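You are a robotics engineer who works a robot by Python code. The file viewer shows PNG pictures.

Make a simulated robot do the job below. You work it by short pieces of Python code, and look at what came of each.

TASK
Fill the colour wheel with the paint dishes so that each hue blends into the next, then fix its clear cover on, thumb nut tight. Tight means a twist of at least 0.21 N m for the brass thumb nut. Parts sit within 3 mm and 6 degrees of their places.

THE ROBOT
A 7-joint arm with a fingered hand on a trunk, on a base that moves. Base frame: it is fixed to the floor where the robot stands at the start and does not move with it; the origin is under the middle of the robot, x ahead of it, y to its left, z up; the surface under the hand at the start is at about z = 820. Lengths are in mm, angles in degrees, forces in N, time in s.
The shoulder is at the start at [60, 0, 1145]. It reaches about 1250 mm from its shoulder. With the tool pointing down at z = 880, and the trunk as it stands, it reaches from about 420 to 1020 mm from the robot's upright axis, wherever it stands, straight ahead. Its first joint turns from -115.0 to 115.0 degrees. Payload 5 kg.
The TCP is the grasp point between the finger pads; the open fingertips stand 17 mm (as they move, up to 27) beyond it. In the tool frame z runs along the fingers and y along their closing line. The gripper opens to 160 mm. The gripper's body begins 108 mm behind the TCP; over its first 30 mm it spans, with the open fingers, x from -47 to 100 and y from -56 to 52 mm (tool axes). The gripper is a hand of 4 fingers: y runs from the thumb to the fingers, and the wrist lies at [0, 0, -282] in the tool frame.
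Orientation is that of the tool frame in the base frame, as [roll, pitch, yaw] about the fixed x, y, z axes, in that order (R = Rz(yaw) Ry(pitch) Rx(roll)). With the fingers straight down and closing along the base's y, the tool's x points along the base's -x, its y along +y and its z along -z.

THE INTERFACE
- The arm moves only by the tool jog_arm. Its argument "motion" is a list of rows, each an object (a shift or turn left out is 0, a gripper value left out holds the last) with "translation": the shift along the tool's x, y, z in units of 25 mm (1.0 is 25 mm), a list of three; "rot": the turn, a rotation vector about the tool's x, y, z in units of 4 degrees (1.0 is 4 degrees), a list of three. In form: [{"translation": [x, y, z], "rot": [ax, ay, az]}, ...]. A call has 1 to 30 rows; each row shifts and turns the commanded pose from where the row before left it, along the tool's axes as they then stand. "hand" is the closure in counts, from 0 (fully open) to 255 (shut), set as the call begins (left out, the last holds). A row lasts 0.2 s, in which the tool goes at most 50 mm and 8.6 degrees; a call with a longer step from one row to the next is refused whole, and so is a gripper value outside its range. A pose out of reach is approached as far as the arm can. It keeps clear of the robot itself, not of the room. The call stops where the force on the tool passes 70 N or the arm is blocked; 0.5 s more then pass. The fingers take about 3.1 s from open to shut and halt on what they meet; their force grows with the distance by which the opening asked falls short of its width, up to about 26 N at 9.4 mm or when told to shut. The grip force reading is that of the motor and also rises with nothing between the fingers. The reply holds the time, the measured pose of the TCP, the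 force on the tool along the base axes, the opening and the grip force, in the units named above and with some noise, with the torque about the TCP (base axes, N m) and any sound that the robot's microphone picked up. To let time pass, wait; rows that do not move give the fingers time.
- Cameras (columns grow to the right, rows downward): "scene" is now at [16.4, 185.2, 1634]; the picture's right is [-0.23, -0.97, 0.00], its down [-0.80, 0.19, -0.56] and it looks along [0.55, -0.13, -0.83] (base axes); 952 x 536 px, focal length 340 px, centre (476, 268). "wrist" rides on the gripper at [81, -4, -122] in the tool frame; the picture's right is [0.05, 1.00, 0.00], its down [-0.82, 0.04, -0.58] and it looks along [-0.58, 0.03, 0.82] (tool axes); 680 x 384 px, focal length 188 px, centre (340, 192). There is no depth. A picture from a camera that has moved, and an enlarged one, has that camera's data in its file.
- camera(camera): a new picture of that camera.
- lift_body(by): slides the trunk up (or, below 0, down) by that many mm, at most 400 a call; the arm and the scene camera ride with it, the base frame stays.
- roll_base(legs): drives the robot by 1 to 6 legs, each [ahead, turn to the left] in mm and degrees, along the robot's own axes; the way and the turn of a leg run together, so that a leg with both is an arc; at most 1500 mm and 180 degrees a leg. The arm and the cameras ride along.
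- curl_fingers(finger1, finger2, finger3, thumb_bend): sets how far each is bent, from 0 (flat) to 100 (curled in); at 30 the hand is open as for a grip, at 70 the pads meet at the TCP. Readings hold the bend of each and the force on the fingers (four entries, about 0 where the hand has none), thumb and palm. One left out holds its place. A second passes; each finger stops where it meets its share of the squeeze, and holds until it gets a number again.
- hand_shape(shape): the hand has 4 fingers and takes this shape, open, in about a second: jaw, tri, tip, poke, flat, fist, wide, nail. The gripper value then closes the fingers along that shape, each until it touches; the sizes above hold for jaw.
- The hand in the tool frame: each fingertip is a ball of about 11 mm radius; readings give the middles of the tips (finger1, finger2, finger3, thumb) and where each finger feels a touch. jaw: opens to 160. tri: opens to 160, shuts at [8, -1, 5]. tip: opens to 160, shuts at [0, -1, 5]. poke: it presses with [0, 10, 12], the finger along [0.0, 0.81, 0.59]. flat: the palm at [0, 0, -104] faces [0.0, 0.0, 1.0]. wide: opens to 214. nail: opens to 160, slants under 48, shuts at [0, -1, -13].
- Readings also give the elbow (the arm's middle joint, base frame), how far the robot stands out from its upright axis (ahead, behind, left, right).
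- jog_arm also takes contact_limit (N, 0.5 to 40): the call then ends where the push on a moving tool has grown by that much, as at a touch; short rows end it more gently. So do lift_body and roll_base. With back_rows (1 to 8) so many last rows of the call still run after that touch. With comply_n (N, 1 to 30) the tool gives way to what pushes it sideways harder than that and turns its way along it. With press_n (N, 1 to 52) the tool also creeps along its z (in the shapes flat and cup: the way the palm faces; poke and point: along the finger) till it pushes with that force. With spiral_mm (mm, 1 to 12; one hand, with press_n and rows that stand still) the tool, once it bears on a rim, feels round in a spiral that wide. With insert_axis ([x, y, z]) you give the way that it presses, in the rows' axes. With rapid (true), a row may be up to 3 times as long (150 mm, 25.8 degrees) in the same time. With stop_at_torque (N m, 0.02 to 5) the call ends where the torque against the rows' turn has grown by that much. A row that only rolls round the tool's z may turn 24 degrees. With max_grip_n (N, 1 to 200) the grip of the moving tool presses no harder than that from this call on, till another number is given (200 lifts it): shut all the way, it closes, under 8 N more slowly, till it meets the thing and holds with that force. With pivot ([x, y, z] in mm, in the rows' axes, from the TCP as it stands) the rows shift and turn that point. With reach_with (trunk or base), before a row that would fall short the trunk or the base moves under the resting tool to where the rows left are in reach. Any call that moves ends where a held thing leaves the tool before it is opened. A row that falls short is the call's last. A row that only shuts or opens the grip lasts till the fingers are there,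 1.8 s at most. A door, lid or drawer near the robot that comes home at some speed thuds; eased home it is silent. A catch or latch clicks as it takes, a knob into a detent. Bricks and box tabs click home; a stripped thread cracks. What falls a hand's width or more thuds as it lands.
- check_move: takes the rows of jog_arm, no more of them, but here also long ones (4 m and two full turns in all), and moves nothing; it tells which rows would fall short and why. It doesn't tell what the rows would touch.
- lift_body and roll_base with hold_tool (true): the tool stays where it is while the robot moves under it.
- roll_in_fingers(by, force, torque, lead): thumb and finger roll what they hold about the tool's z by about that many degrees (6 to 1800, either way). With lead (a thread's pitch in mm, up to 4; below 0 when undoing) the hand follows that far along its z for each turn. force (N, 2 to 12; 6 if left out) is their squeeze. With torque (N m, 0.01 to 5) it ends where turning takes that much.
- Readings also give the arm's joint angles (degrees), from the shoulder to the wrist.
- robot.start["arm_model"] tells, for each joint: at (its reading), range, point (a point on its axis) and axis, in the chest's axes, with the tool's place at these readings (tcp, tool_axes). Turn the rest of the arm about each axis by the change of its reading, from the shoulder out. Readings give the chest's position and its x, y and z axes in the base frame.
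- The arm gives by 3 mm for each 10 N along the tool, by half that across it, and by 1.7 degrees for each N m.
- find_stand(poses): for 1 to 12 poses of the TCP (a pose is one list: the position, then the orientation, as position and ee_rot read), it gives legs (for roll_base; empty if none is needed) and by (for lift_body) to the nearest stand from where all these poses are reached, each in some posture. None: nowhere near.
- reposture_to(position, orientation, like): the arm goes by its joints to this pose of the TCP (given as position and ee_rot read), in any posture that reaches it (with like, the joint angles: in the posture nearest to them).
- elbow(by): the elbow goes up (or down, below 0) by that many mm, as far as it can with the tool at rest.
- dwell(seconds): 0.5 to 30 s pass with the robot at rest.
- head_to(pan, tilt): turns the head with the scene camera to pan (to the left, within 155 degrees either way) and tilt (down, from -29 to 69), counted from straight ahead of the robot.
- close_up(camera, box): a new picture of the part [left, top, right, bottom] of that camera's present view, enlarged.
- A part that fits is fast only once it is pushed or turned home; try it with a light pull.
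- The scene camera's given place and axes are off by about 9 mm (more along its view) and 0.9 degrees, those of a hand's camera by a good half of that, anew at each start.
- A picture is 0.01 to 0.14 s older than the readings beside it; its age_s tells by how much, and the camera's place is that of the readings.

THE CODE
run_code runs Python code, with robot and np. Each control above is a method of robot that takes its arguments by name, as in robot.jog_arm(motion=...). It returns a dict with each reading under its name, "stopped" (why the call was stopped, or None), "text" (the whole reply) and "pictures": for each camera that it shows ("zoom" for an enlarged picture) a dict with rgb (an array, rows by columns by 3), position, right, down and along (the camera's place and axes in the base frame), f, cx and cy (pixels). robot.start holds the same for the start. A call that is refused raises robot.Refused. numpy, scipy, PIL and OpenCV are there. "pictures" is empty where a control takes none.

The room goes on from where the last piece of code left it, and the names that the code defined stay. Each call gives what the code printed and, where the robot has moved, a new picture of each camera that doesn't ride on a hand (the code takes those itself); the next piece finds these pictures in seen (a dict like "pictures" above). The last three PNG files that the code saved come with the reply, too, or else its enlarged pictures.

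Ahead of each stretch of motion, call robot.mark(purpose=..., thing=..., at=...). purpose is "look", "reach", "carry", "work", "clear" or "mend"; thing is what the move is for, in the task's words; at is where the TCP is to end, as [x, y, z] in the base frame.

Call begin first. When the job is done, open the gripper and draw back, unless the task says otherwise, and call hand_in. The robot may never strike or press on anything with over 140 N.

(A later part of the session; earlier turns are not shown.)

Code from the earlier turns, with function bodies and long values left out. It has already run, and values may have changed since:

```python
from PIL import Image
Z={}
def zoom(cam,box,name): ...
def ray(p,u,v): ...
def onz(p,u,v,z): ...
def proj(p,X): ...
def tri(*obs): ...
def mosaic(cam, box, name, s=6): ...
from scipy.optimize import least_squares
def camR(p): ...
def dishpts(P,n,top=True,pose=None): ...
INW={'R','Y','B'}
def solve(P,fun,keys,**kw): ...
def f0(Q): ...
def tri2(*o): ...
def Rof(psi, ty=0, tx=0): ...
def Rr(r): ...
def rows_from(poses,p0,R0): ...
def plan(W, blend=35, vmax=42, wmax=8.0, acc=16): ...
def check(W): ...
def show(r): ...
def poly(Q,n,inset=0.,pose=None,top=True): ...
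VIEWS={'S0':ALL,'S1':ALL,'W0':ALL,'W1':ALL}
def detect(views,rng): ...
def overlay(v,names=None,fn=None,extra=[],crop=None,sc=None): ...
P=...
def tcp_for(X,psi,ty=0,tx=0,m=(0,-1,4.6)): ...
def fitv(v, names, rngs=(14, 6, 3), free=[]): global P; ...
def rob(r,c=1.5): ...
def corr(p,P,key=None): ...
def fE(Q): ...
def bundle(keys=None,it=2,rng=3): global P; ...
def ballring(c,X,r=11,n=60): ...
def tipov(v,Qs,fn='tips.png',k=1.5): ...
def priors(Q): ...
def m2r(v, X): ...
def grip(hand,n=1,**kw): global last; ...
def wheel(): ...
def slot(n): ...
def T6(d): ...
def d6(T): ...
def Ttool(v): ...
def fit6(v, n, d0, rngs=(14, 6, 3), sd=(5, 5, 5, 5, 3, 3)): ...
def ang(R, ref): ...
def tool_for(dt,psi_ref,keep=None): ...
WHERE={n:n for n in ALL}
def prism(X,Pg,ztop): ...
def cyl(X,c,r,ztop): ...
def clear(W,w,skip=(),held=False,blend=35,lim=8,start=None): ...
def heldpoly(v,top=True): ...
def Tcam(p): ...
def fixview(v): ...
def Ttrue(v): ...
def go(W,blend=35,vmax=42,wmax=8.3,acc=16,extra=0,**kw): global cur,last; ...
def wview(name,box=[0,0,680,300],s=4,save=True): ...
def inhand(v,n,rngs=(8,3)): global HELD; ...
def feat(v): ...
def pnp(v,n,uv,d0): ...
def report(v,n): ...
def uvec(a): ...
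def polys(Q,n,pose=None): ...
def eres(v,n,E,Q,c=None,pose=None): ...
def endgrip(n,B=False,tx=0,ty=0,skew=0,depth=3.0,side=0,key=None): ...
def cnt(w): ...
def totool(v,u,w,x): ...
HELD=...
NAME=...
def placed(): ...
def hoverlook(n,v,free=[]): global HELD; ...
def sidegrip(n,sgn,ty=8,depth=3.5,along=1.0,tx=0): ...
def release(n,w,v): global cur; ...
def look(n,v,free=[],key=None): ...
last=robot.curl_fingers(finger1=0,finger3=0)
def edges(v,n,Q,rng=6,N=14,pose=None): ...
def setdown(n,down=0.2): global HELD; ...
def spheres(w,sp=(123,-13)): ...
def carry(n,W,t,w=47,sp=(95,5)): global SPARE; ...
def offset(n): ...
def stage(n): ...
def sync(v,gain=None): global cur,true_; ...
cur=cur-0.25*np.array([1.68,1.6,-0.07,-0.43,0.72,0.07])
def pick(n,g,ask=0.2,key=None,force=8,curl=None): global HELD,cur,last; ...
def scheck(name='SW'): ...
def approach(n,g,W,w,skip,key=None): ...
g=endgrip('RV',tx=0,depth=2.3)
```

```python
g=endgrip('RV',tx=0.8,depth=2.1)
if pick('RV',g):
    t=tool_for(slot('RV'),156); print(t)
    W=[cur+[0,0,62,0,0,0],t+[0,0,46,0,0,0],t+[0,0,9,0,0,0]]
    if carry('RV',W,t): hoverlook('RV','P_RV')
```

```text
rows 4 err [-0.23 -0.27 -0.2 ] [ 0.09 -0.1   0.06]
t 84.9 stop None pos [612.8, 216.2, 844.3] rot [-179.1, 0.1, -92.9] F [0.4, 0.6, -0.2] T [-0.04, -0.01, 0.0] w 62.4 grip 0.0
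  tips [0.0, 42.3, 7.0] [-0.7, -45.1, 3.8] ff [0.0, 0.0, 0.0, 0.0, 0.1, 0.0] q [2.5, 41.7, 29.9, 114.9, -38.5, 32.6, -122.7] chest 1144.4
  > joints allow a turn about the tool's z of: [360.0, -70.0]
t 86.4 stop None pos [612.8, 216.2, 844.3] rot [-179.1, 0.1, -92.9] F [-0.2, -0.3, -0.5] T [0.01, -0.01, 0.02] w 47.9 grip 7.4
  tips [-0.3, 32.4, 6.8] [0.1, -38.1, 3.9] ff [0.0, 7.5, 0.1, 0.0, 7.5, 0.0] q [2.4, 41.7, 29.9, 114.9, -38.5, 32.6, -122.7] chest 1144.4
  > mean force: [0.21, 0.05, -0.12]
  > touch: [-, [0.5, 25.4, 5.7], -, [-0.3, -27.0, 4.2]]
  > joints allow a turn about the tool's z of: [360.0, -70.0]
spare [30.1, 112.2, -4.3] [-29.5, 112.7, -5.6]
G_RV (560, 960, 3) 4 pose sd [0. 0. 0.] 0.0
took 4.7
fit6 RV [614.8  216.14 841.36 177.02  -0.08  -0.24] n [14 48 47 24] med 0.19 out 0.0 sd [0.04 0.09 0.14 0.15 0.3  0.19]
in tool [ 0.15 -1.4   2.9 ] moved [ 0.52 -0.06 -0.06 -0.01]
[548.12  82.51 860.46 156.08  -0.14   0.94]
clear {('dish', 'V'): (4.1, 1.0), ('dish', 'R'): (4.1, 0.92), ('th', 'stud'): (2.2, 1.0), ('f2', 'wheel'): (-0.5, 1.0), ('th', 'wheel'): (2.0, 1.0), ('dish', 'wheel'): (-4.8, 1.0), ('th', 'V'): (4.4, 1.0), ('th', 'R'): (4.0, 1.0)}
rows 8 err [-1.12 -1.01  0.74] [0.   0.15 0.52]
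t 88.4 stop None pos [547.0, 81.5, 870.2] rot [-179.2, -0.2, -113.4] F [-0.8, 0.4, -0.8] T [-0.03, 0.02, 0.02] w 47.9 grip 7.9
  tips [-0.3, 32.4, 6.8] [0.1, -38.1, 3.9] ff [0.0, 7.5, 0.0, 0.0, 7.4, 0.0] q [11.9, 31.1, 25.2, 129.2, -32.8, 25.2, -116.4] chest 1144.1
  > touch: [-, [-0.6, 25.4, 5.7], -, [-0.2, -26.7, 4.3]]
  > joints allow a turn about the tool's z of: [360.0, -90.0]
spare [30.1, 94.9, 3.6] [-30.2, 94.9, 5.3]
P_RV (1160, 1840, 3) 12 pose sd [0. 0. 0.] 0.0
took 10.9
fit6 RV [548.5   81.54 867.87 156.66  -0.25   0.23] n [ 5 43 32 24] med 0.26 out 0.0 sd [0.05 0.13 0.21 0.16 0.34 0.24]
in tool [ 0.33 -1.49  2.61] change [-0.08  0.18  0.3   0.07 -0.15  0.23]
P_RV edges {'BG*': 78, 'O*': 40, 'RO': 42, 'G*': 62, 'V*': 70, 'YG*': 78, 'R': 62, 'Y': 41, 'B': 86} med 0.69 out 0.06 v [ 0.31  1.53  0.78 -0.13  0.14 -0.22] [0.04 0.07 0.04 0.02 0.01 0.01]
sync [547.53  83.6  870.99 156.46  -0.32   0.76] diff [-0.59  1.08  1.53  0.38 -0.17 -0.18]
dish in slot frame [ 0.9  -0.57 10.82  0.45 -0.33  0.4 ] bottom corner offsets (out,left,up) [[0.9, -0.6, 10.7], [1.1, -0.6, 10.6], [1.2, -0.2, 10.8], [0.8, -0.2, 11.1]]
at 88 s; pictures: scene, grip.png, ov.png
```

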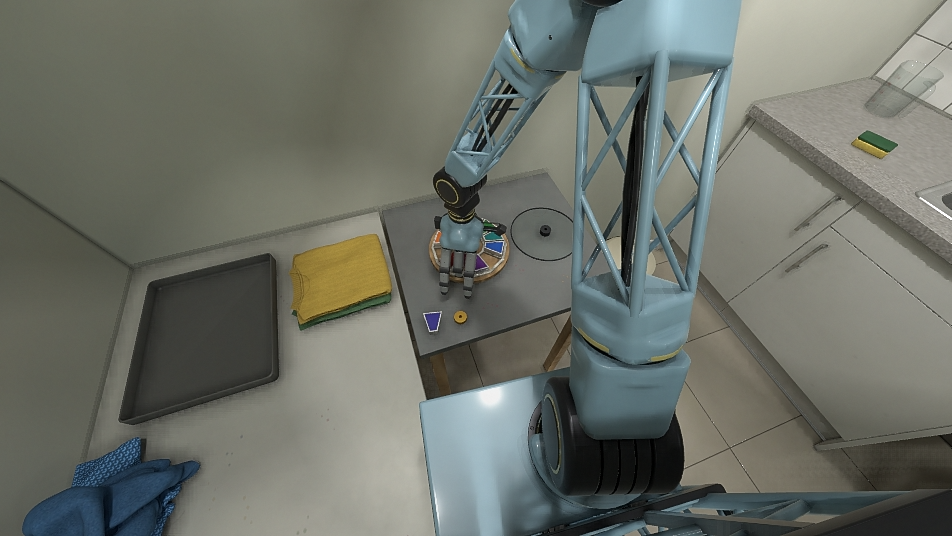

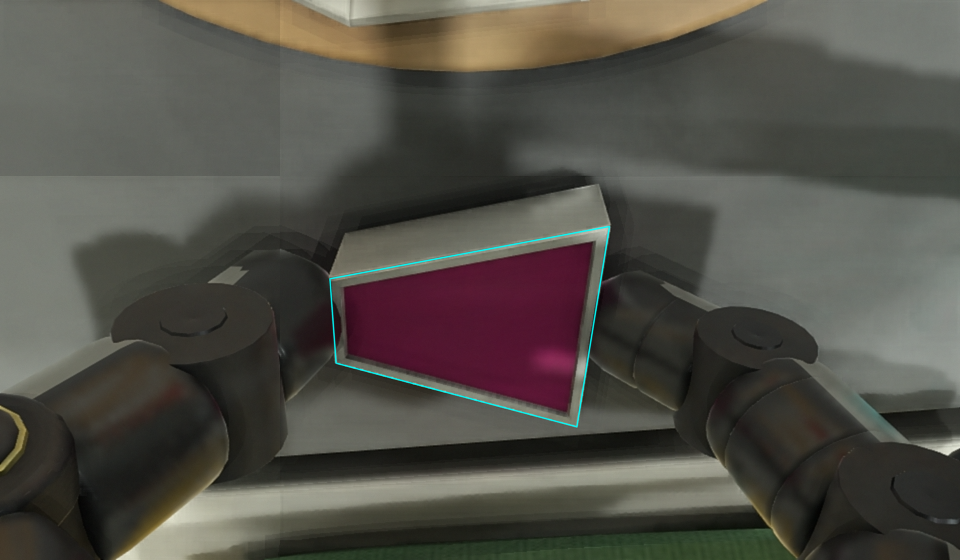

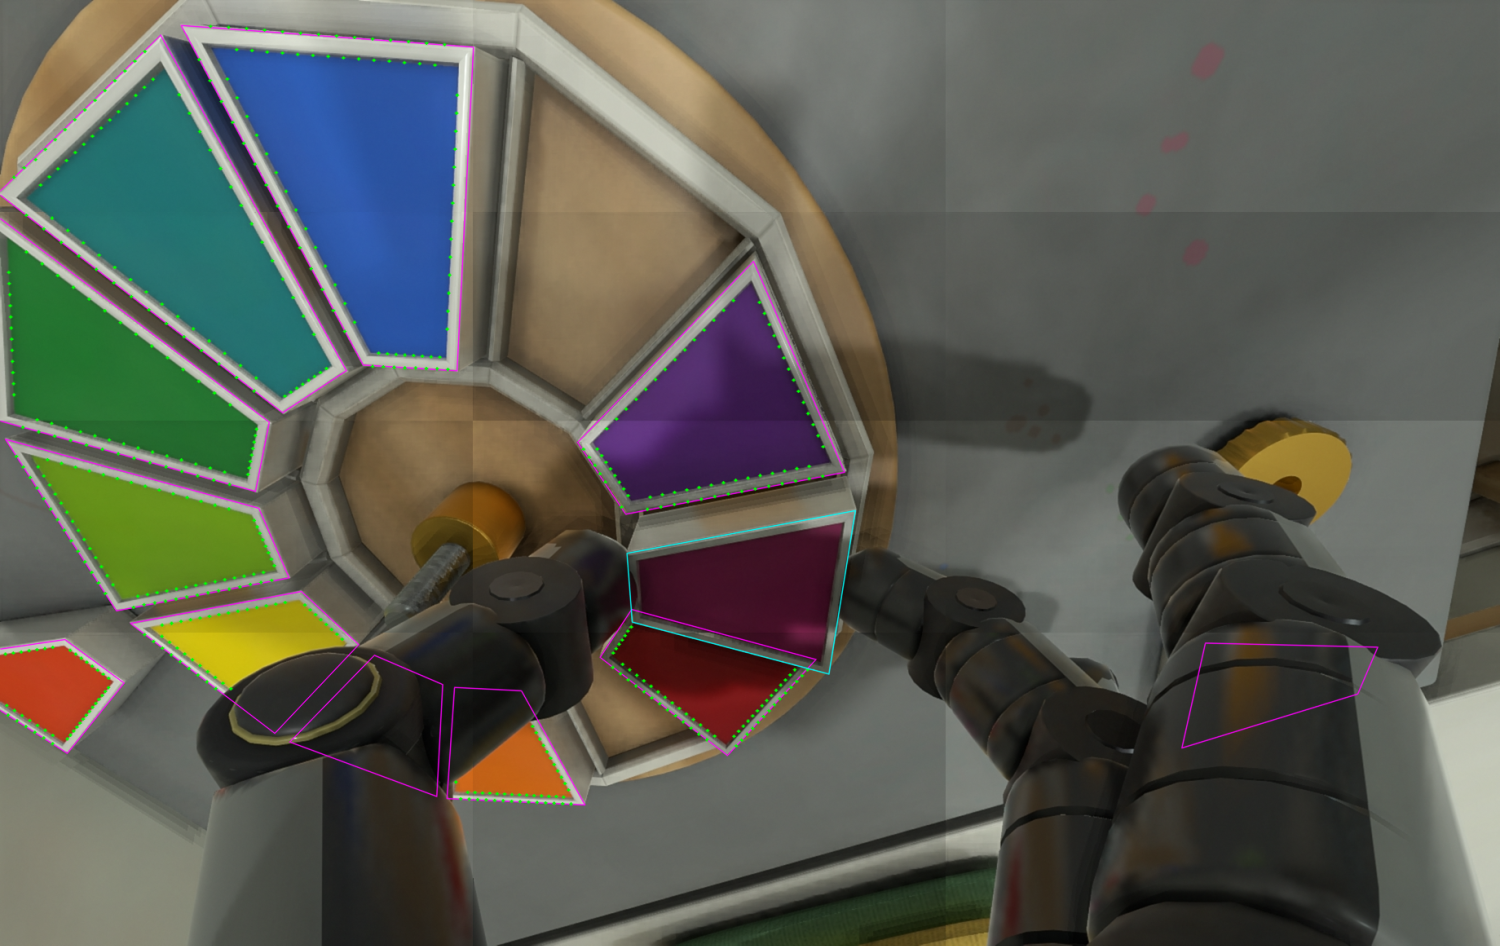

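```python
setdown('RV',down=-0.4)
```

```text
move [  0.34  -0.58 -10.05  -0.35   0.36   0.28]
rows 7 err [ 1.19 -0.84  2.84] [-0.21 -0.25  0.09]
t 89.9 stop stopped in row 5: the force on the tool changed by as much as was asked; the commanded pose now lies on the row's line, as far along as the tool got pos [549.2, 81.9, 863.4] rot [-178.6, 0.0, -113.9] F [0.2, 1.1, 1.0] T [0.01, -0.02, -0.05] w 48.0 grip 8.2
  tips [-0.3, 32.4, 6.8] [0.1, -38.1, 3.9] ff [0.0, 8.2, 0.0, 0.0, 7.4, 0.0] q [10.7, 31.6, 23.9, 129.3, -33.8, 24.0, -114.9] chest 1144.1
  > touch: [-, [-0.8, 25.6, 5.9], -, [0.0, -27.2, 3.9]]
  > joints allow a turn about the tool's z of: [360.0, -90.0]
  > stopped in row 5: the force on the tool changed by as much as was asked; the commanded pose now lies on the row's line, as far along as the tool got
Q_RV (800, 1200, 3) 6 pose sd [0. 0. 0.] 0.0
took 5.9
fit6 RV [550.22  81.6  861.5  156.13   0.26   1.04] n [ 8 48 33 24] med 0.17 out 0.0 sd [0.05 0.11 0.17 0.16 0.31 0.2 ]
change in hand [ 0.15 -0.27  0.01 -0.04 -0.    0.92]
Q_RV edges {'BG*': 17, 'O*': 45, 'G*': 8, 'V*': 70, 'YG*': 15, 'R': 77, 'Y': 12, 'B': 38} med 0.89 out 0.14 v [-0.04  0.94  0.08 -0.22  0.17 -0.22] [0.11 0.09 0.1  0.03 0.04 0.02]
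dish in slot frame [-0.61 -0.43  3.61 -0.08  0.2   1.31] bottom corner offsets (out,left,up) [[-0.7, 0.1, 3.9], [-0.7, 0.1, 3.5], [-0.7, -0.0, 3.0], [-0.6, -0.0, 4.1]]
at 90 s; pictures: scene, ov.png
```

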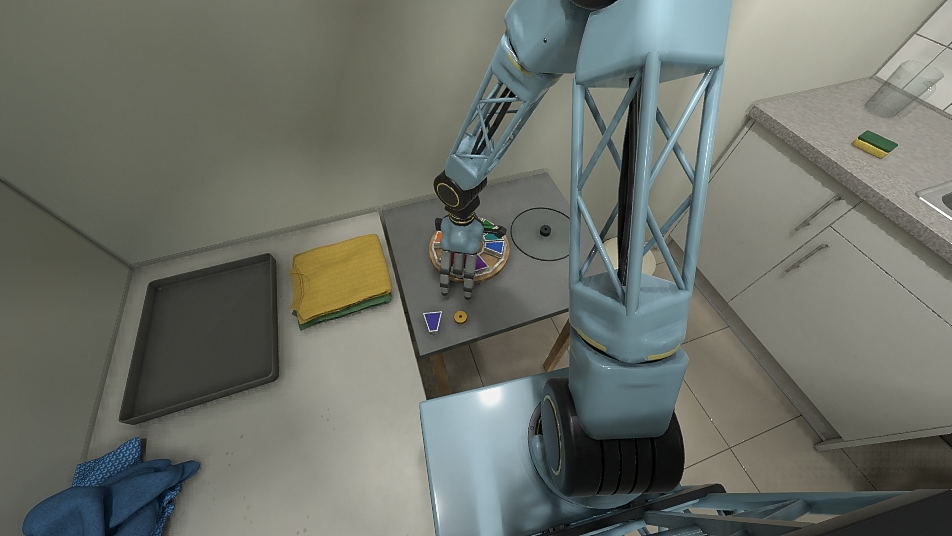

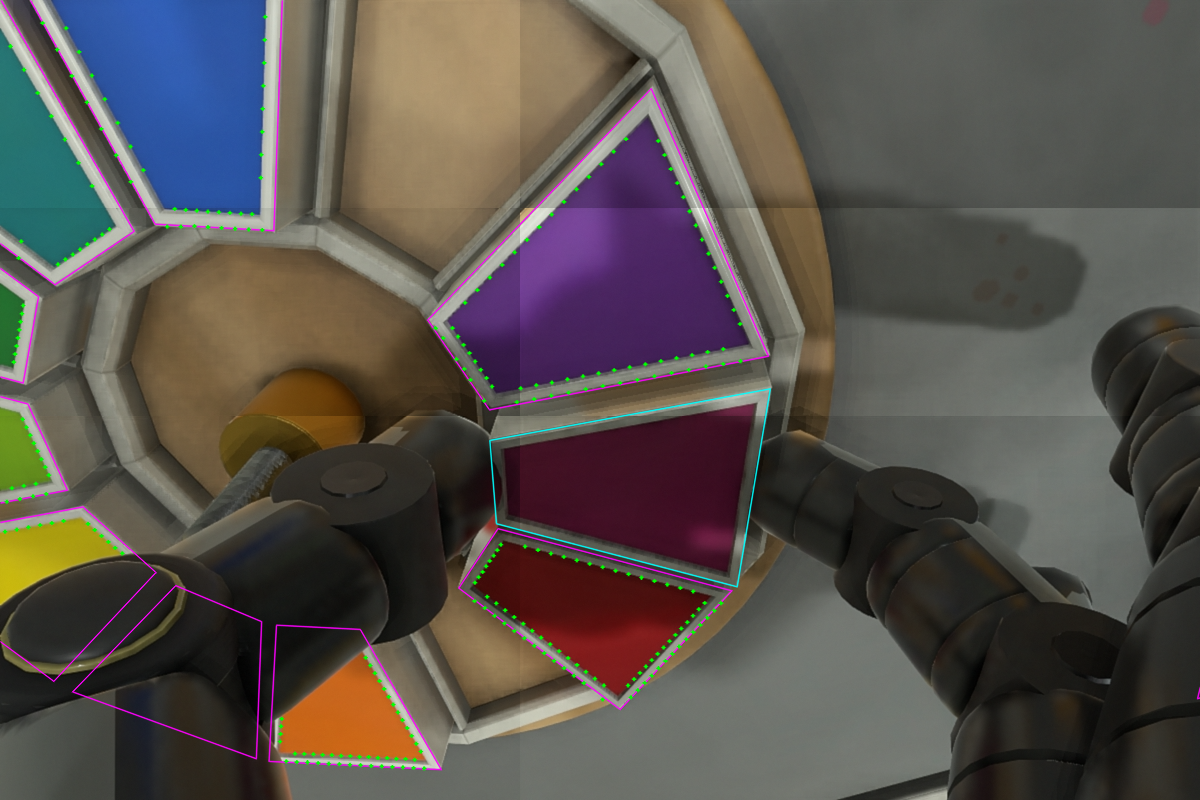

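```python
fitv('Q_RV',VIEWS['Q_RV'],(4,3),free=['V*']); print(slot('V')); sync('Q_RV'); report('Q_RV','RV')
def setdown(n,down=0.2,out=0.3,v=None,lim=4):
    global HELD
    t=tool_for(slot(n),cur[3]); t[2]-=down; t+=out*uvec(slot(n)[3]); print('move',t-cur)
    go([np.r_[t[:2],t[2]+0.78*(cur[2]-t[2]),t[3:]],t],blend=2,acc=2.2,contact_limit=lim,extra=2)
    v=v or 'Q_'+n; wview(v,[180,60,480,260],s=4,save=False)
    d=fit6(v,n,d6(Ttool(v)@HELD),(12,5,3),sd=(3,3,3,3,3,3)); old=HELD; HELD=np.linalg.inv(Ttool(v))@T6(d); print('change in hand',d6(np.linalg.inv(old)@HELD))
    fitv(v,[k for m,k in WHERE.items() if m!=n],(10,3)); report(v,n); overlay(v,extra=[heldpoly(v)])
setdown('RV',down=-0.3,out=0.4,v='Q2_RV',lim=5)
```

```text
Q_RV edges {'BG*': 17, 'O*': 45, 'G*': 8, 'V*': 71, 'YG*': 15, 'R': 77, 'Y': 12, 'B': 38} med 0.35 out 0.03 v [-0.4   0.25 -0.04 -0.11  0.06 -0.09] [0.12 0.14 0.09 0.04 0.04 0.03]
   V* [543.17  44.92 186.  ] [0.05 0.06 0.11]
[543.62  45.49 857.58 185.99   0.     0.  ]
sync [548.56  82.17 863.84 156.1   -0.17   1.34] diff [-0.64  0.27  0.44  0.   -0.17 -0.06]
dish in slot frame [-0.49  0.04  3.69  0.05  0.25  1.17] bottom corner offsets (out,left,up) [[-0.6, 0.4, 4.0], [-0.6, 0.4, 3.6], [-0.6, 0.5, 3.1], [-0.6, 0.4, 4.1]]
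move [-0.81  0.34 -3.39 -0.05  1.17 -0.25]
rows 6 err [-0.55 -0.41  2.15] [ 0.26  0.09 -0.35]
t 91.2 stop None pos [547.2, 82.1, 862.6] rot [-179.1, 1.2, -114.3] F [-0.5, -0.1, 2.5] T [0.01, 0.13, 0.07] w 48.0 grip 7.8
  tips [-0.3, 32.4, 6.8] [0.1, -38.1, 3.9] ff [0.0, 9.5, 0.0, 0.0, 7.9, 0.0] q [12.1, 31.8, 24.7, 129.8, -33.2, 22.8, -115.7] chest 1144.1
  > mean force: [-0.29, -0.29, 2.46]
  > touch: [-, [1.0, 26.8, 11.0], -, [-0.6, -27.0, 3.9]]
  > joints allow a turn about the tool's z of: [360.0, -90.0]
Q2_RV (800, 1200, 3) 6 pose sd [0. 0. 0.] 0.0
took 5.7
fit6 RV [548.72  81.47 859.87 156.11  -0.07  -0.28] n [ 7 48 31 24] med 0.13 out 0.0 sd [0.05 0.12 0.18 0.17 0.32 0.21]
change in hand [-0.21  0.13 -0.05  0.42  0.11 -0.08]
Q2_RV edges {'BG*': 13, 'O*': 45, 'V*': 72, 'YG*': 12, 'R': 74, 'Y': 9, 'B': 39} med 0.31 out 0.02 v [-0.13  0.34 -0.49 -0.06 -0.02 -0.05] [0.08 0.08 0.07 0.03 0.03 0.02]
dish in slot frame [ 0.56  0.39  1.73  0.06 -0.02 -0.23] bottom corner offsets (out,left,up) [[0.6, 0.3, 1.7], [0.6, 0.3, 1.8], [0.6, 0.3, 1.8], [0.5, 0.3, 1.6]]
at 91 s; pictures: scene, ov.png
```

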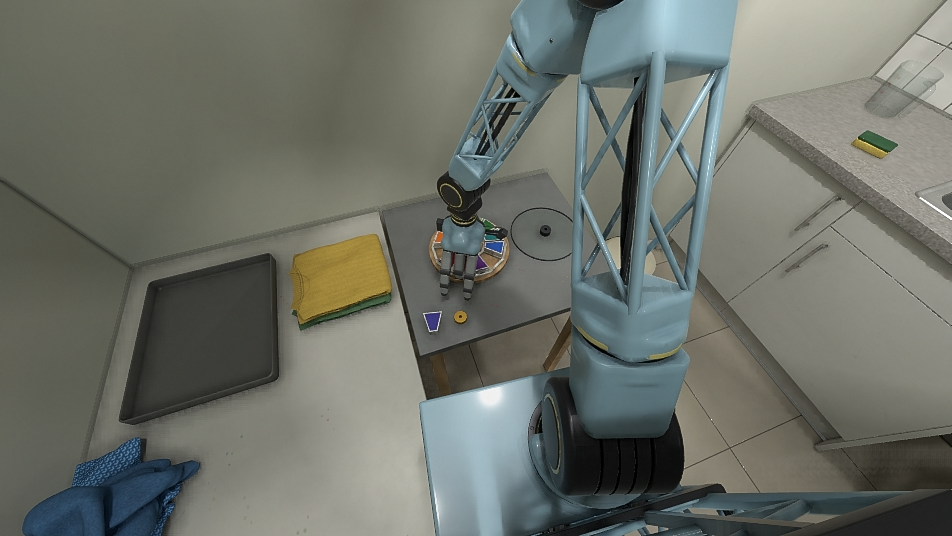

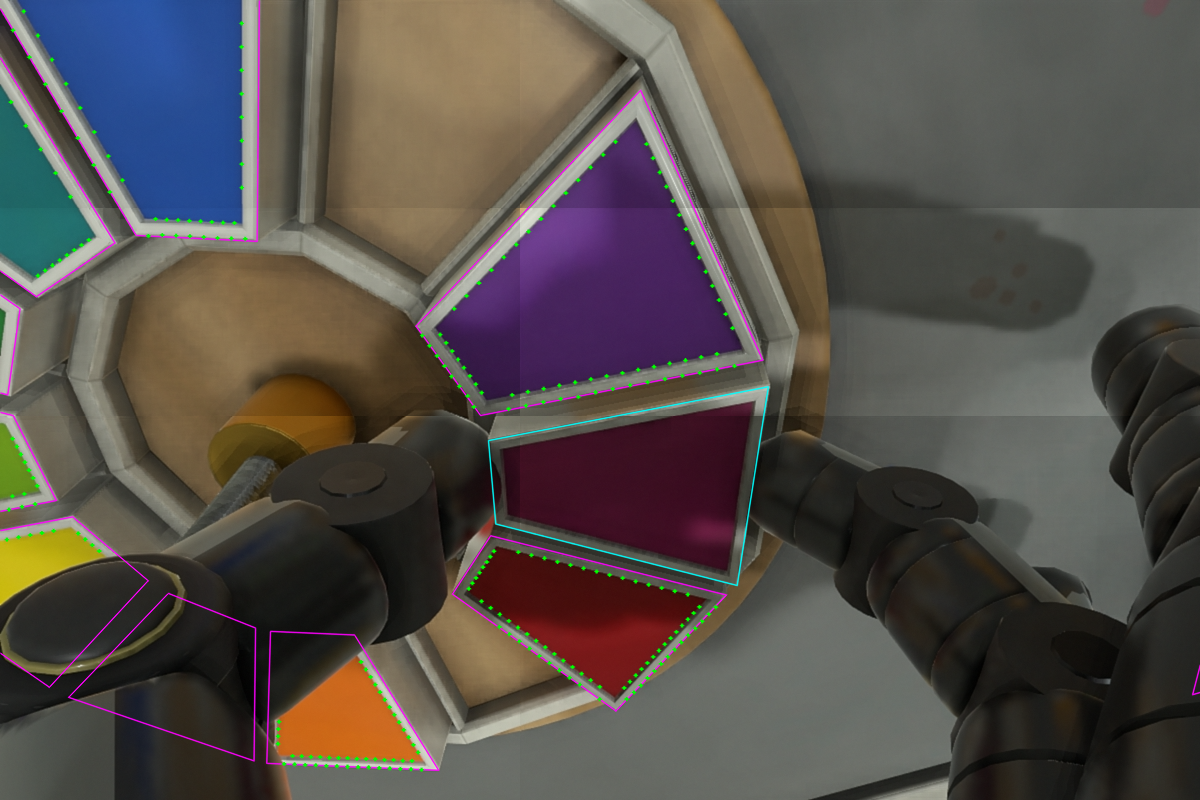

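```python
release('RV',53.5,'Q2_RV')
g=endgrip('BV',B=True,tx=-2,depth=1.8); print(g)
W=[cur+[0,0,48,0,0,0],np.r_[g[:2],900,g[3:]],g+[0,0,28,0,0,0]]
print(check(W+[g]))
approach('BV',g,W,61,['RV','BV'])
```

```text
sync [547.32  82.42 861.93 155.7    1.16   0.96] diff [-0.43 -0.09  1.48 -0.36  0.15 -0.13]
t 92.2 stop None pos [547.3, 81.7, 860.0] rot [-178.8, 1.2, -114.3] F [0.1, -0.1, 0.3] T [0.01, 0.02, 0.01] w 52.5 grip 0.1
  tips [0.2, 34.9, 6.0] [0.1, -40.4, 4.2] ff [0.1, 0.1, 0.0, 0.0, 0.1, 0.0] q [11.8, 31.8, 24.4, 129.8, -33.4, 22.5, -115.3] chest 1144.1
  > mean force: [0.18, -0.09, 0.97]
  > joints allow a turn about the tool's z of: [360.0, -90.0]
[401.99 192.4  844.86 173.07   0.    -2.  ]
every row is in reach
fingertips at the last pose, as now bent (base frame): [[304.0, 173.0, 842.0], [367.0, 195.0, 838.0], [311.0, 232.0, 841.0], [441.0, 186.0, 838.0]]
clear {('th', 'stud'): (1.0, 0.0)}
rows 9 err [-1.59 -0.4  -2.16] [ 0.09 -0.11  0.13]
t 94.3 stop None pos [400.4, 192.0, 870.7] rot [178.1, 0.1, -96.8] F [0.2, 0.0, 0.3] T [0.0, -0.01, -0.02] w 60.6 grip 0.1
  tips [0.4, 40.5, 6.2] [0.3, -43.0, 4.3] ff [0.0, 0.0, 0.0, 0.1, 0.1, 0.0] q [-0.9, 26.6, 30.6, 141.6, -36.6, 20.4, -109.3] chest 1144.1
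  > joints allow a turn about the tool's z of: [360.0, -90.0]
H_BV (1160, 1840, 3) 12 pose sd [0. 0. 0.] 0.0
took 10.9
H_BV edges {'BV': 65} med 0.36 out 0.0 v [ 0.    0.01  0.49  0.14 -0.06  0.  ] [1.96 1.96 0.47 0.25 0.26 0.3 ]
   BV [402.14 192.35  -7.06] [2.12 2.06 0.34]
sync [401.15 192.72 871.04 173.33   0.26  -1.94] diff [-0.84  0.33 -1.81  0.27  0.26  0.06]
at 94 s; pictures: scene, ov.png
```

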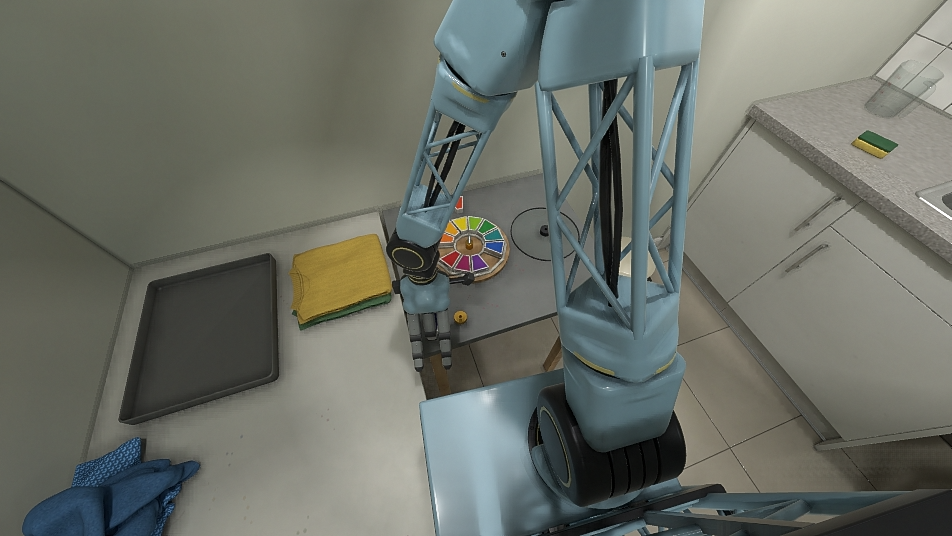

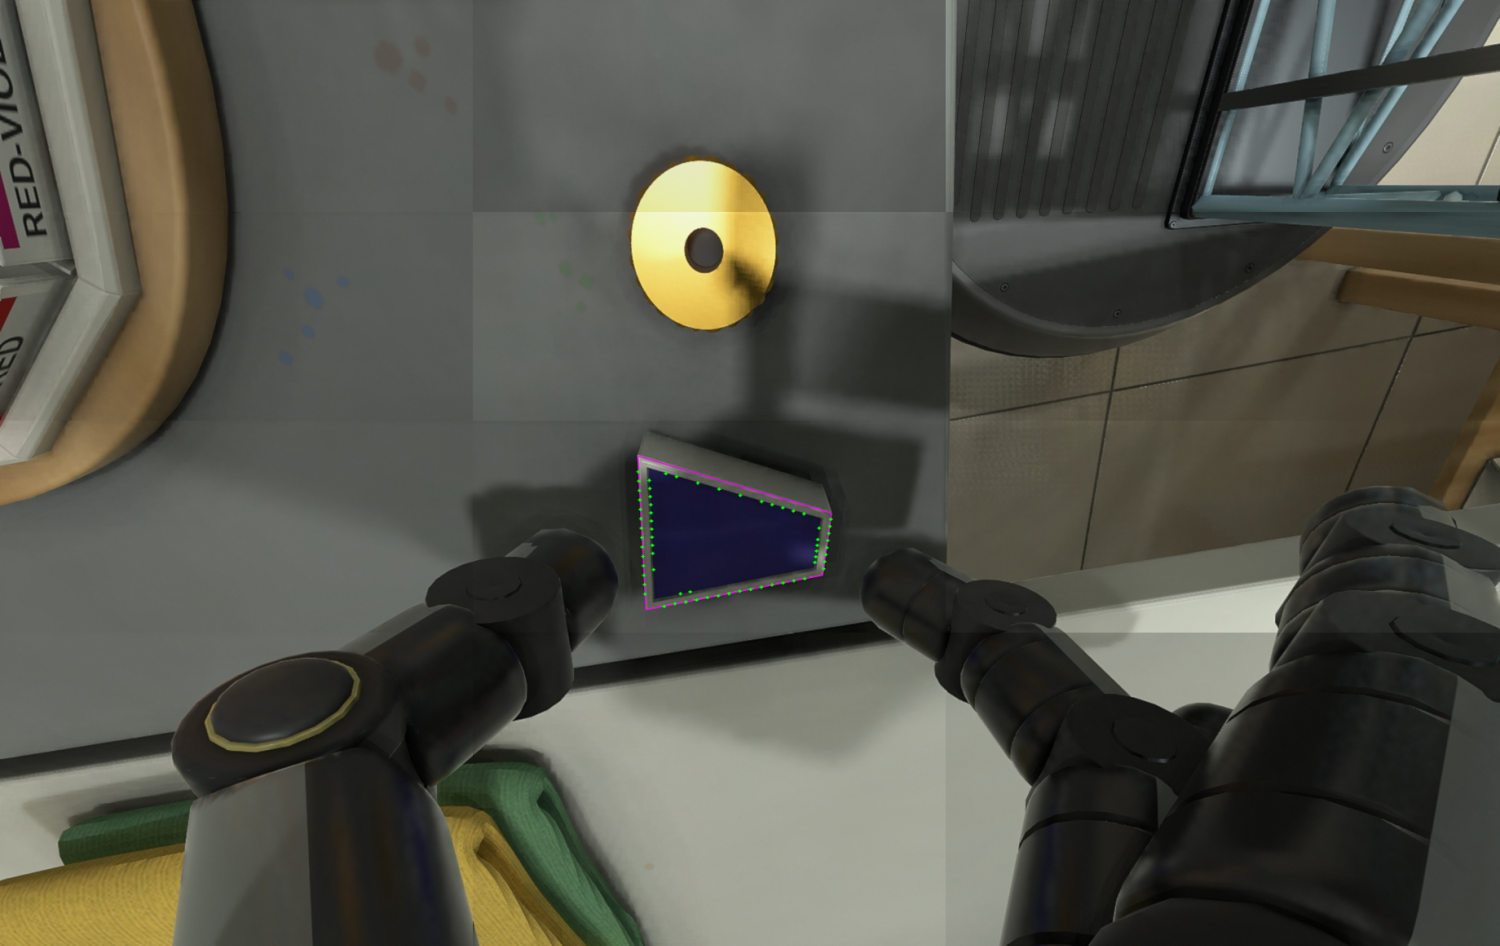

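```python
g=endgrip('BV',B=True,tx=-2,depth=2.0)
if pick('BV',g,curl=68):
    t=tool_for(slot('BV'),36); print(t)
    W=[cur+[0,0,62,0,0,0],np.r_[490,70,920,90,0,-2],t+[0,0,55,0,0,0],t+[0,0,9,0,0,0]]
    if last['finger forces'][1]>1.5 and carry('BV',W,t,sp=(123,-13)): hoverlook('BV','P_BV',free=['RV*'])
```

```text
rows 4 err [ 1.34 -2.68 -0.86] [-0.01 -0.1  -0.04]
t 96.0 stop None pos [402.5, 190.0, 843.8] rot [178.1, 0.0, -97.1] F [0.1, -0.4, -0.7] T [0.02, 0.02, -0.01] w 60.6 grip 0.0
  tips [0.4, 40.5, 6.2] [0.3, -43.0, 4.3] ff [0.1, 0.0, 0.0, 0.1, 0.1, 0.0] q [-5.6, 29.6, 25.0, 141.6, -41.0, 16.6, -105.1] chest 1144.1
  > joints allow a turn about the tool's z of: [360.0, -100.0]
t 97.3 stop None pos [402.4, 190.0, 844.3] rot [178.2, 0.1, -97.2] F [0.4, -0.2, -0.5] T [-0.01, 0.03, 0.0] w 147.2 grip 3.6
  tips [0.2, 38.1, 8.8] [0.7, -33.3, 6.0] ff [0.1, 3.5, 0.0, 0.0, 4.0, 0.0] q [-5.5, 29.5, 25.1, 141.6, -40.9, 16.7, -105.2] chest 1144.1
  > mean force: [0.06, -0.11, 0.29]
  > touch: [-, [-0.1, 29.3, 9.2], -, [0.3, -21.7, 6.8]]
[2.0, 56.0, 3.0, 62.0]
spare [29.9, 125.4, -15.4] [-30.3, 121.7, -13.0]
G_BV (560, 960, 3) 4 pose sd [0. 0. 0.] 0.0
took 4.2
fit6 BV [399.19 192.03 841.57  -7.45  -0.48  -0.37] n [ 8  4  5 28] med 0.15 out 0.0 sd [0.14 0.2  0.28 0.48 0.69 0.37]
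in tool [-0.83  3.19  2.94] moved [-2.96 -0.32  0.16 -0.39]
[553.61   9.92 860.39  36.26   0.53  -2.31]
clear {('dish', 'V'): (3.7, 1.0), ('dish', 'B'): (4.0, 0.97), ('f2', 'V'): (3.2, 1.0), ('f2', 'wheel'): (1.2, 1.0), ('th', 'wheel'): (1.2, 1.0), ('dish', 'wheel'): (-4.8, 1.0), ('f2', 'B'): (4.9, 1.0)}
rows 21 err [ 0.89 -1.02 -0.19] [-0.12  0.05  0.14]
t 101.9 stop None pos [554.5, 8.9, 869.2] rot [177.8, 0.6, 126.4] F [-0.2, -0.2, -1.0] T [-0.01, -0.04, 0.0] w 146.5 grip 4.1
  tips [0.2, 38.1, 8.8] [0.7, -33.3, 6.0] ff [0.1, 3.8, 0.1, 0.0, 3.9, 0.0] q [0.9, 28.3, 1.7, 130.3, -0.3, 19.2, -35.5] chest 1144.6
  > touch: [-, [0.2, 30.1, 8.0], -, [-0.2, -21.2, 7.2]]
  > joints allow a turn about the tool's z of: [270.0, -200.0]
spare [29.9, 125.4, -15.4] [-30.3, 121.7, -13.0]
P_BV (1160, 1840, 3) 12 pose sd [0. 0. 0.] 0.0
took 12.2
fit6 BV [ 558.01   10.46  865.89 -143.41   -0.24    0.44] n [26 24 48 48] med 0.15 out 0.02 sd [0.05 0.07 0.13 0.13 0.28 0.18]
in tool [-1.31  3.98  3.88] change [-0.83  0.48 -0.9   0.41 -0.06  0.29]
P_BV edges {'RV*': 72, 'BG*': 78, 'YO*': 36, 'O*': 63, 'G*': 58, 'V*': 72, 'R': 86, 'Y': 30, 'B': 64} med 0.47 out 0.02 v [-0.23 -0.21  0.41  0.05  0.05 -0.03] [0.06 0.07 0.06 0.02 0.03 0.01]
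   RV* [548.78  81.49 155.71] [0.03 0.03 0.08]
sync [553.52   8.97 869.92  36.42   0.61  -2.12] diff [-0.09 -0.95  0.53  0.16  0.07  0.19]
dish in slot frame [-0.19  1.19  8.62  0.57 -0.25  0.36] bottom corner offsets (out,left,up) [[-0.2, 1.1, 8.6], [-0.0, 1.1, 8.4], [0.1, 1.6, 8.6], [-0.3, 1.6, 8.9]]
at 102 s; pictures: scene, grip.png, ov.png
```

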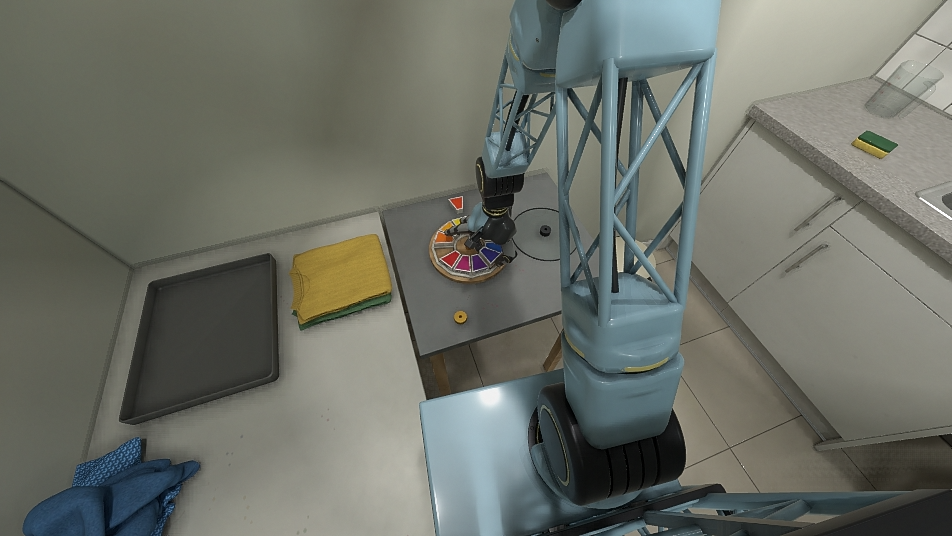

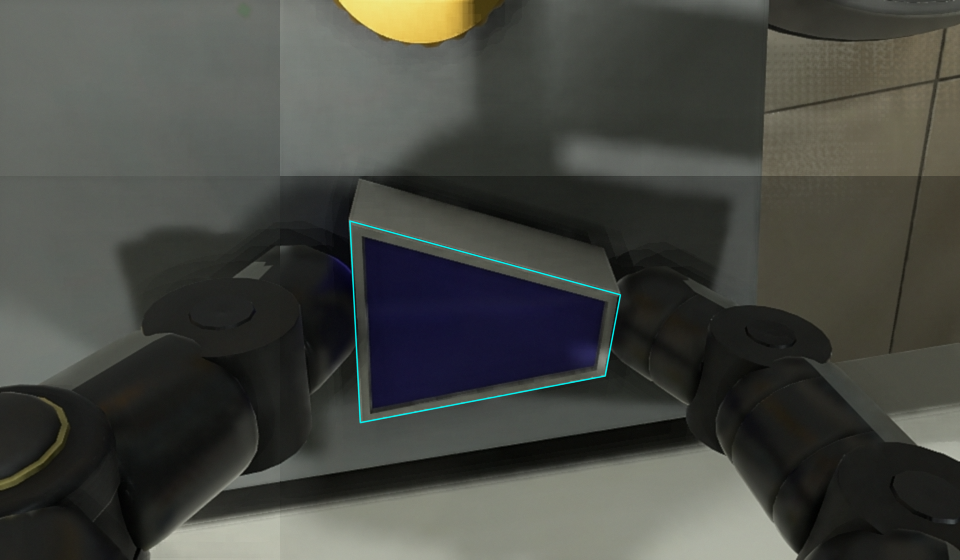

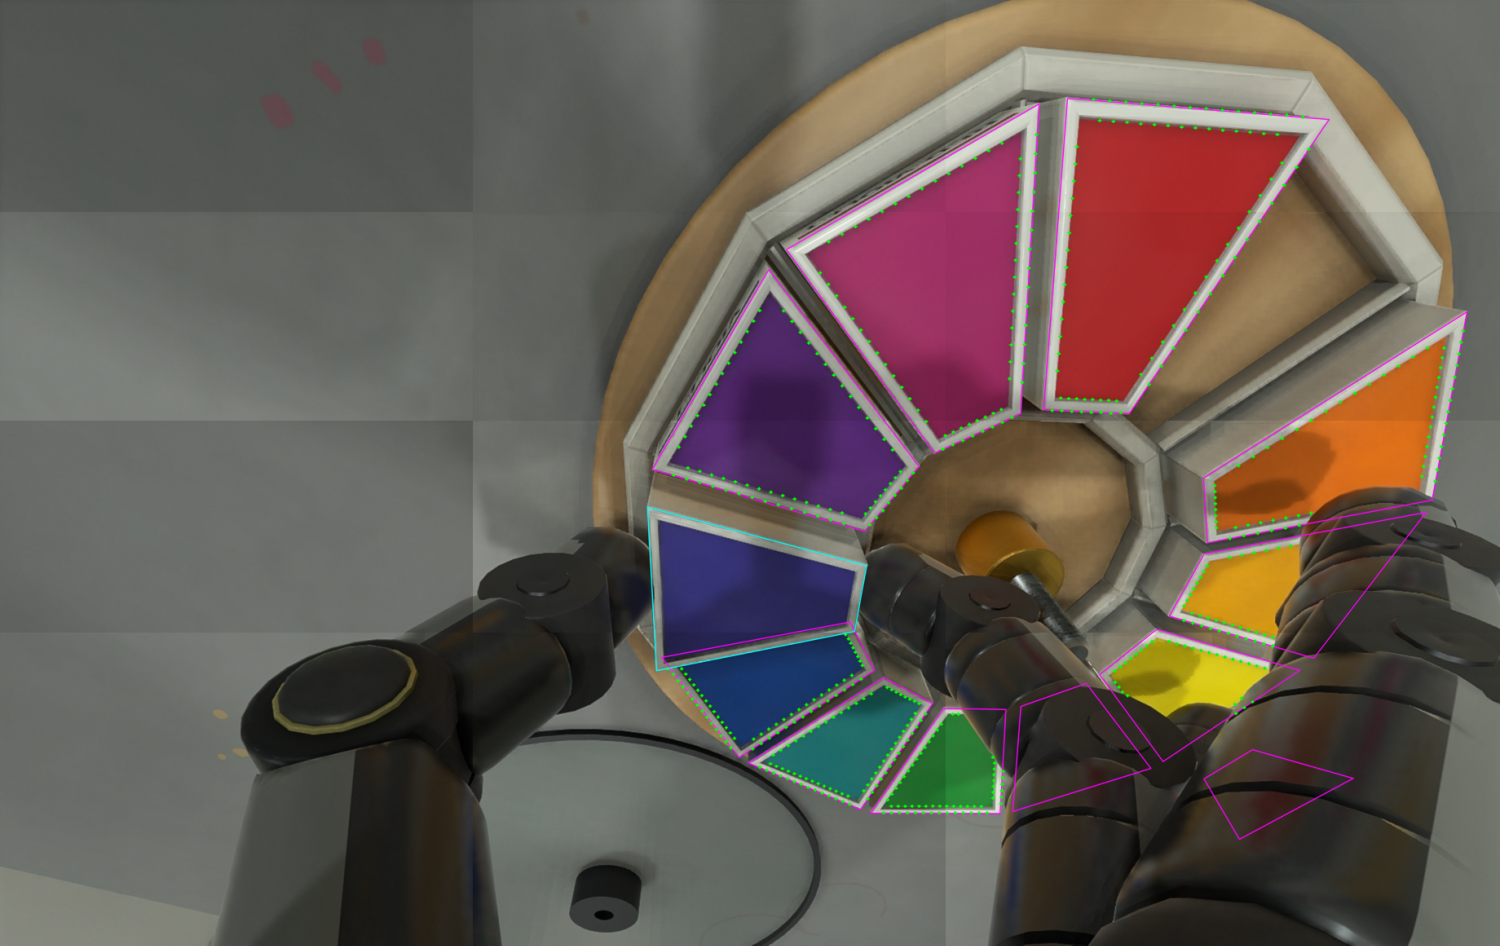

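```python
setdown('BV',down=-0.4,out=0.2,lim=5)
```

```text
move [-1.05  0.51 -8.09 -0.54 -0.35 -0.2 ]
rows 7 err [-0.29  1.58  0.91] [ 0.   -0.28  0.06]
t 103.5 stop None pos [552.2, 11.3, 862.6] rot [177.4, 0.4, 125.9] F [0.3, -0.8, 0.5] T [0.0, 0.03, -0.03] w 146.5 grip 4.4
  tips [0.2, 38.1, 8.8] [0.7, -33.3, 6.0] ff [0.1, 3.8, 0.0, 0.0, 5.2, 0.1] q [1.4, 29.1, 2.2, 130.5, 0.2, 18.2, -35.7] chest 1144.6
  > mean force: [0.04, -0.21, 0.68]
  > touch: [-, [-0.5, 29.4, 7.9], -, [-0.2, -23.5, 9.3]]
  > joints allow a turn about the tool's z of: [270.0, -200.0]
Q_BV (800, 1200, 3) 6 pose sd [0. 0. 0.] 0.0
took 5.8
fit6 BV [ 556.6    11.59  858.91 -144.28   -0.39    0.39] n [26 24 47 48] med 0.17 out 0.01 sd [0.05 0.07 0.14 0.14 0.29 0.18]
change in hand [-0.07  0.02  0.02 -0.42 -0.56  0.24]
Q_BV edges {'RV*': 59, 'BG*': 78, 'YO*': 2, 'G*': 57, 'V*': 72, 'R': 34, 'Y': 11, 'B': 78} med 0.45 out 0.01 v [ 0.19 -0.31 -0.2   0.04 -0.05 -0.01] [0.08 0.09 0.08 0.03 0.04 0.02]
dish in slot frame [-0.19 -0.06  1.13 -0.28 -0.33  0.39] bottom corner offsets (out,left,up) [[-0.0, 0.2, 1.1], [-0.1, 0.2, 0.9], [-0.2, -0.1, 1.1], [0.0, -0.1, 1.4]]
at 104 s; pictures: scene, ov.png
```

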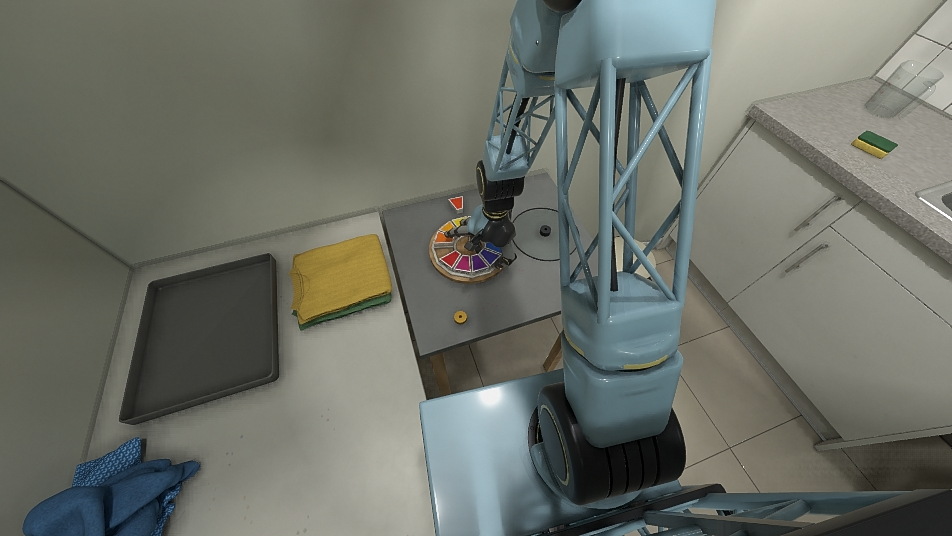

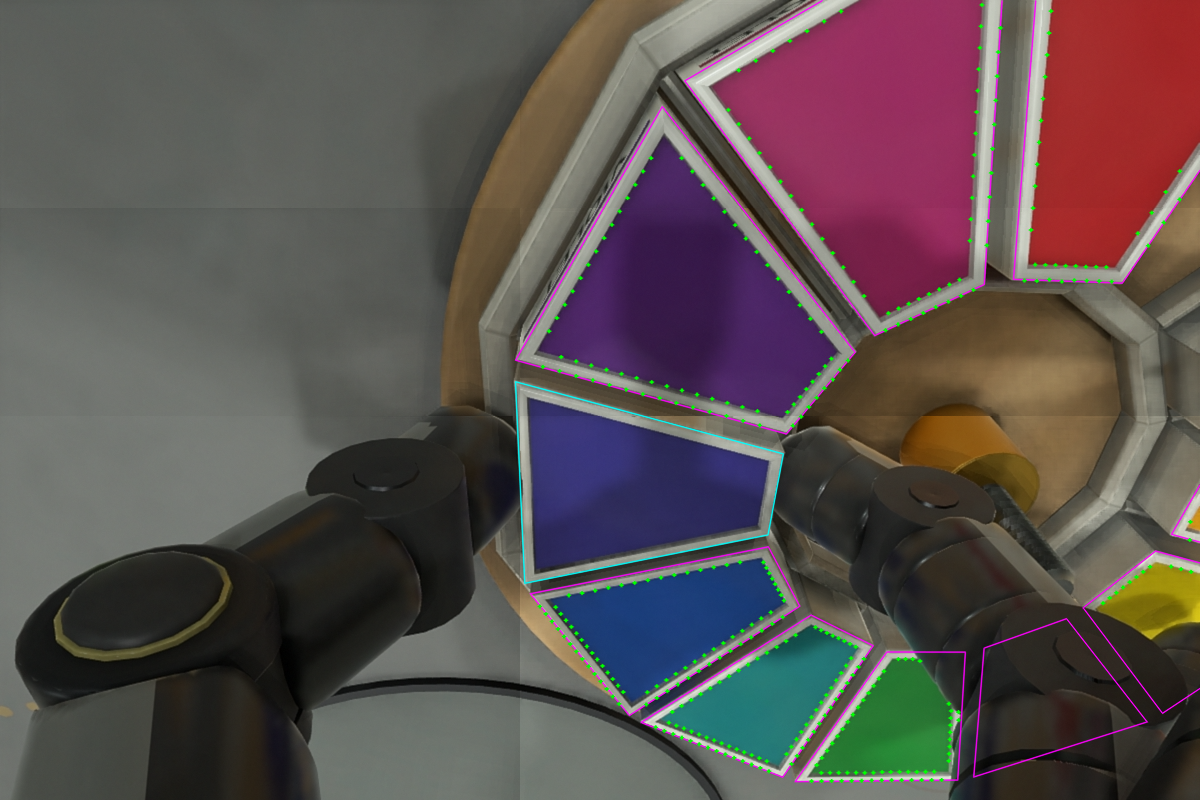

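```python
sync('Q_BV'); robot.mark(purpose='clear',thing='blue-violet paint dish',at=(cur[:3]+[0,0,45]).tolist())
grip(cnt(62),n=3); WHERE['BV']='BV*'; P['d_BV*']=slot('BV')[[0,1,3]]
g=sidegrip('RO',1,depth=3.0); print(g)
W=[cur+[0,0,58,0,0,0],[690,35,922,75,5,0],np.r_[g[:2]-[4,0],908,g[3:]],g+[0,0,28,0,0,0]]
if max(last['finger forces'])<3: approach('RO',g,W,62,['BV','RO'])
```

```text
sync [552.69   9.97 862.39  35.98   0.4   -2.61] diff [ 0.2   0.25  0.7   0.13  0.16 -0.23]
t 105.5 stop None pos [552.1, 11.4, 862.4] rot [177.5, 0.4, 125.9] F [-0.3, -0.6, -0.2] T [-0.03, -0.01, 0.02] w 63.7 grip 0.2
  tips [0.7, 43.4, 6.0] [0.1, -44.4, 5.3] ff [0.1, 0.5, 0.0, 0.0, 0.0, 0.0] q [1.5, 29.1, 2.3, 130.6, 0.3, 18.0, -35.7] chest 1144.6
  > mean force: [-0.46, -0.04, 0.52]
  > touch: [-, [-2.1, 71.8, -22.3], -, -]
  > joints allow a turn about the tool's z of: [270.0, -200.0]
[787.06  53.04 843.6   93.88   8.     0.  ]
clear {('f2', 'stud'): (4.8, 0.0), ('f2', 'V'): (7.3, 0.0)}
rows 12 err [ 1.24 -0.54 -2.1 ] [-0.01  0.1  -0.18]
t 108.4 stop None pos [788.3, 52.5, 869.5] rot [180.0, 7.9, -176.3] F [0.5, 0.2, -0.3] T [0.01, -0.02, -0.03] w 61.9 grip 0.1
  tips [-0.1, 42.0, 7.1] [0.1, -44.4, 5.3] ff [0.0, 0.0, 0.0, 0.0, 0.1, 0.0] q [5.6, 43.5, 13.4, 98.7, -17.4, 31.8, -75.9] chest 1144.6
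  > joints allow a turn about the tool's z of: [310.0, -130.0]
H_RO (1160, 1840, 3) 12 pose sd [0. 0. 0.] 0.0
took 11.7
H_RO edges {'YO*': 33, 'RO': 64, 'YG*': 33, 'Y': 46} med 0.28 out 0.06 v [ 1.33 -0.85  0.3   0.02  0.39  0.12] [0.16 0.47 0.18 0.21 0.08 0.05]
   RO [786.56  52.     3.97] [0.1  0.14 0.14]
sync [789.03  51.96 869.97  93.86   7.54  -0.09] diff [ 1.97 -1.08 -1.63 -0.01 -0.46 -0.09]
at 108 s; pictures: scene, ov.png
```

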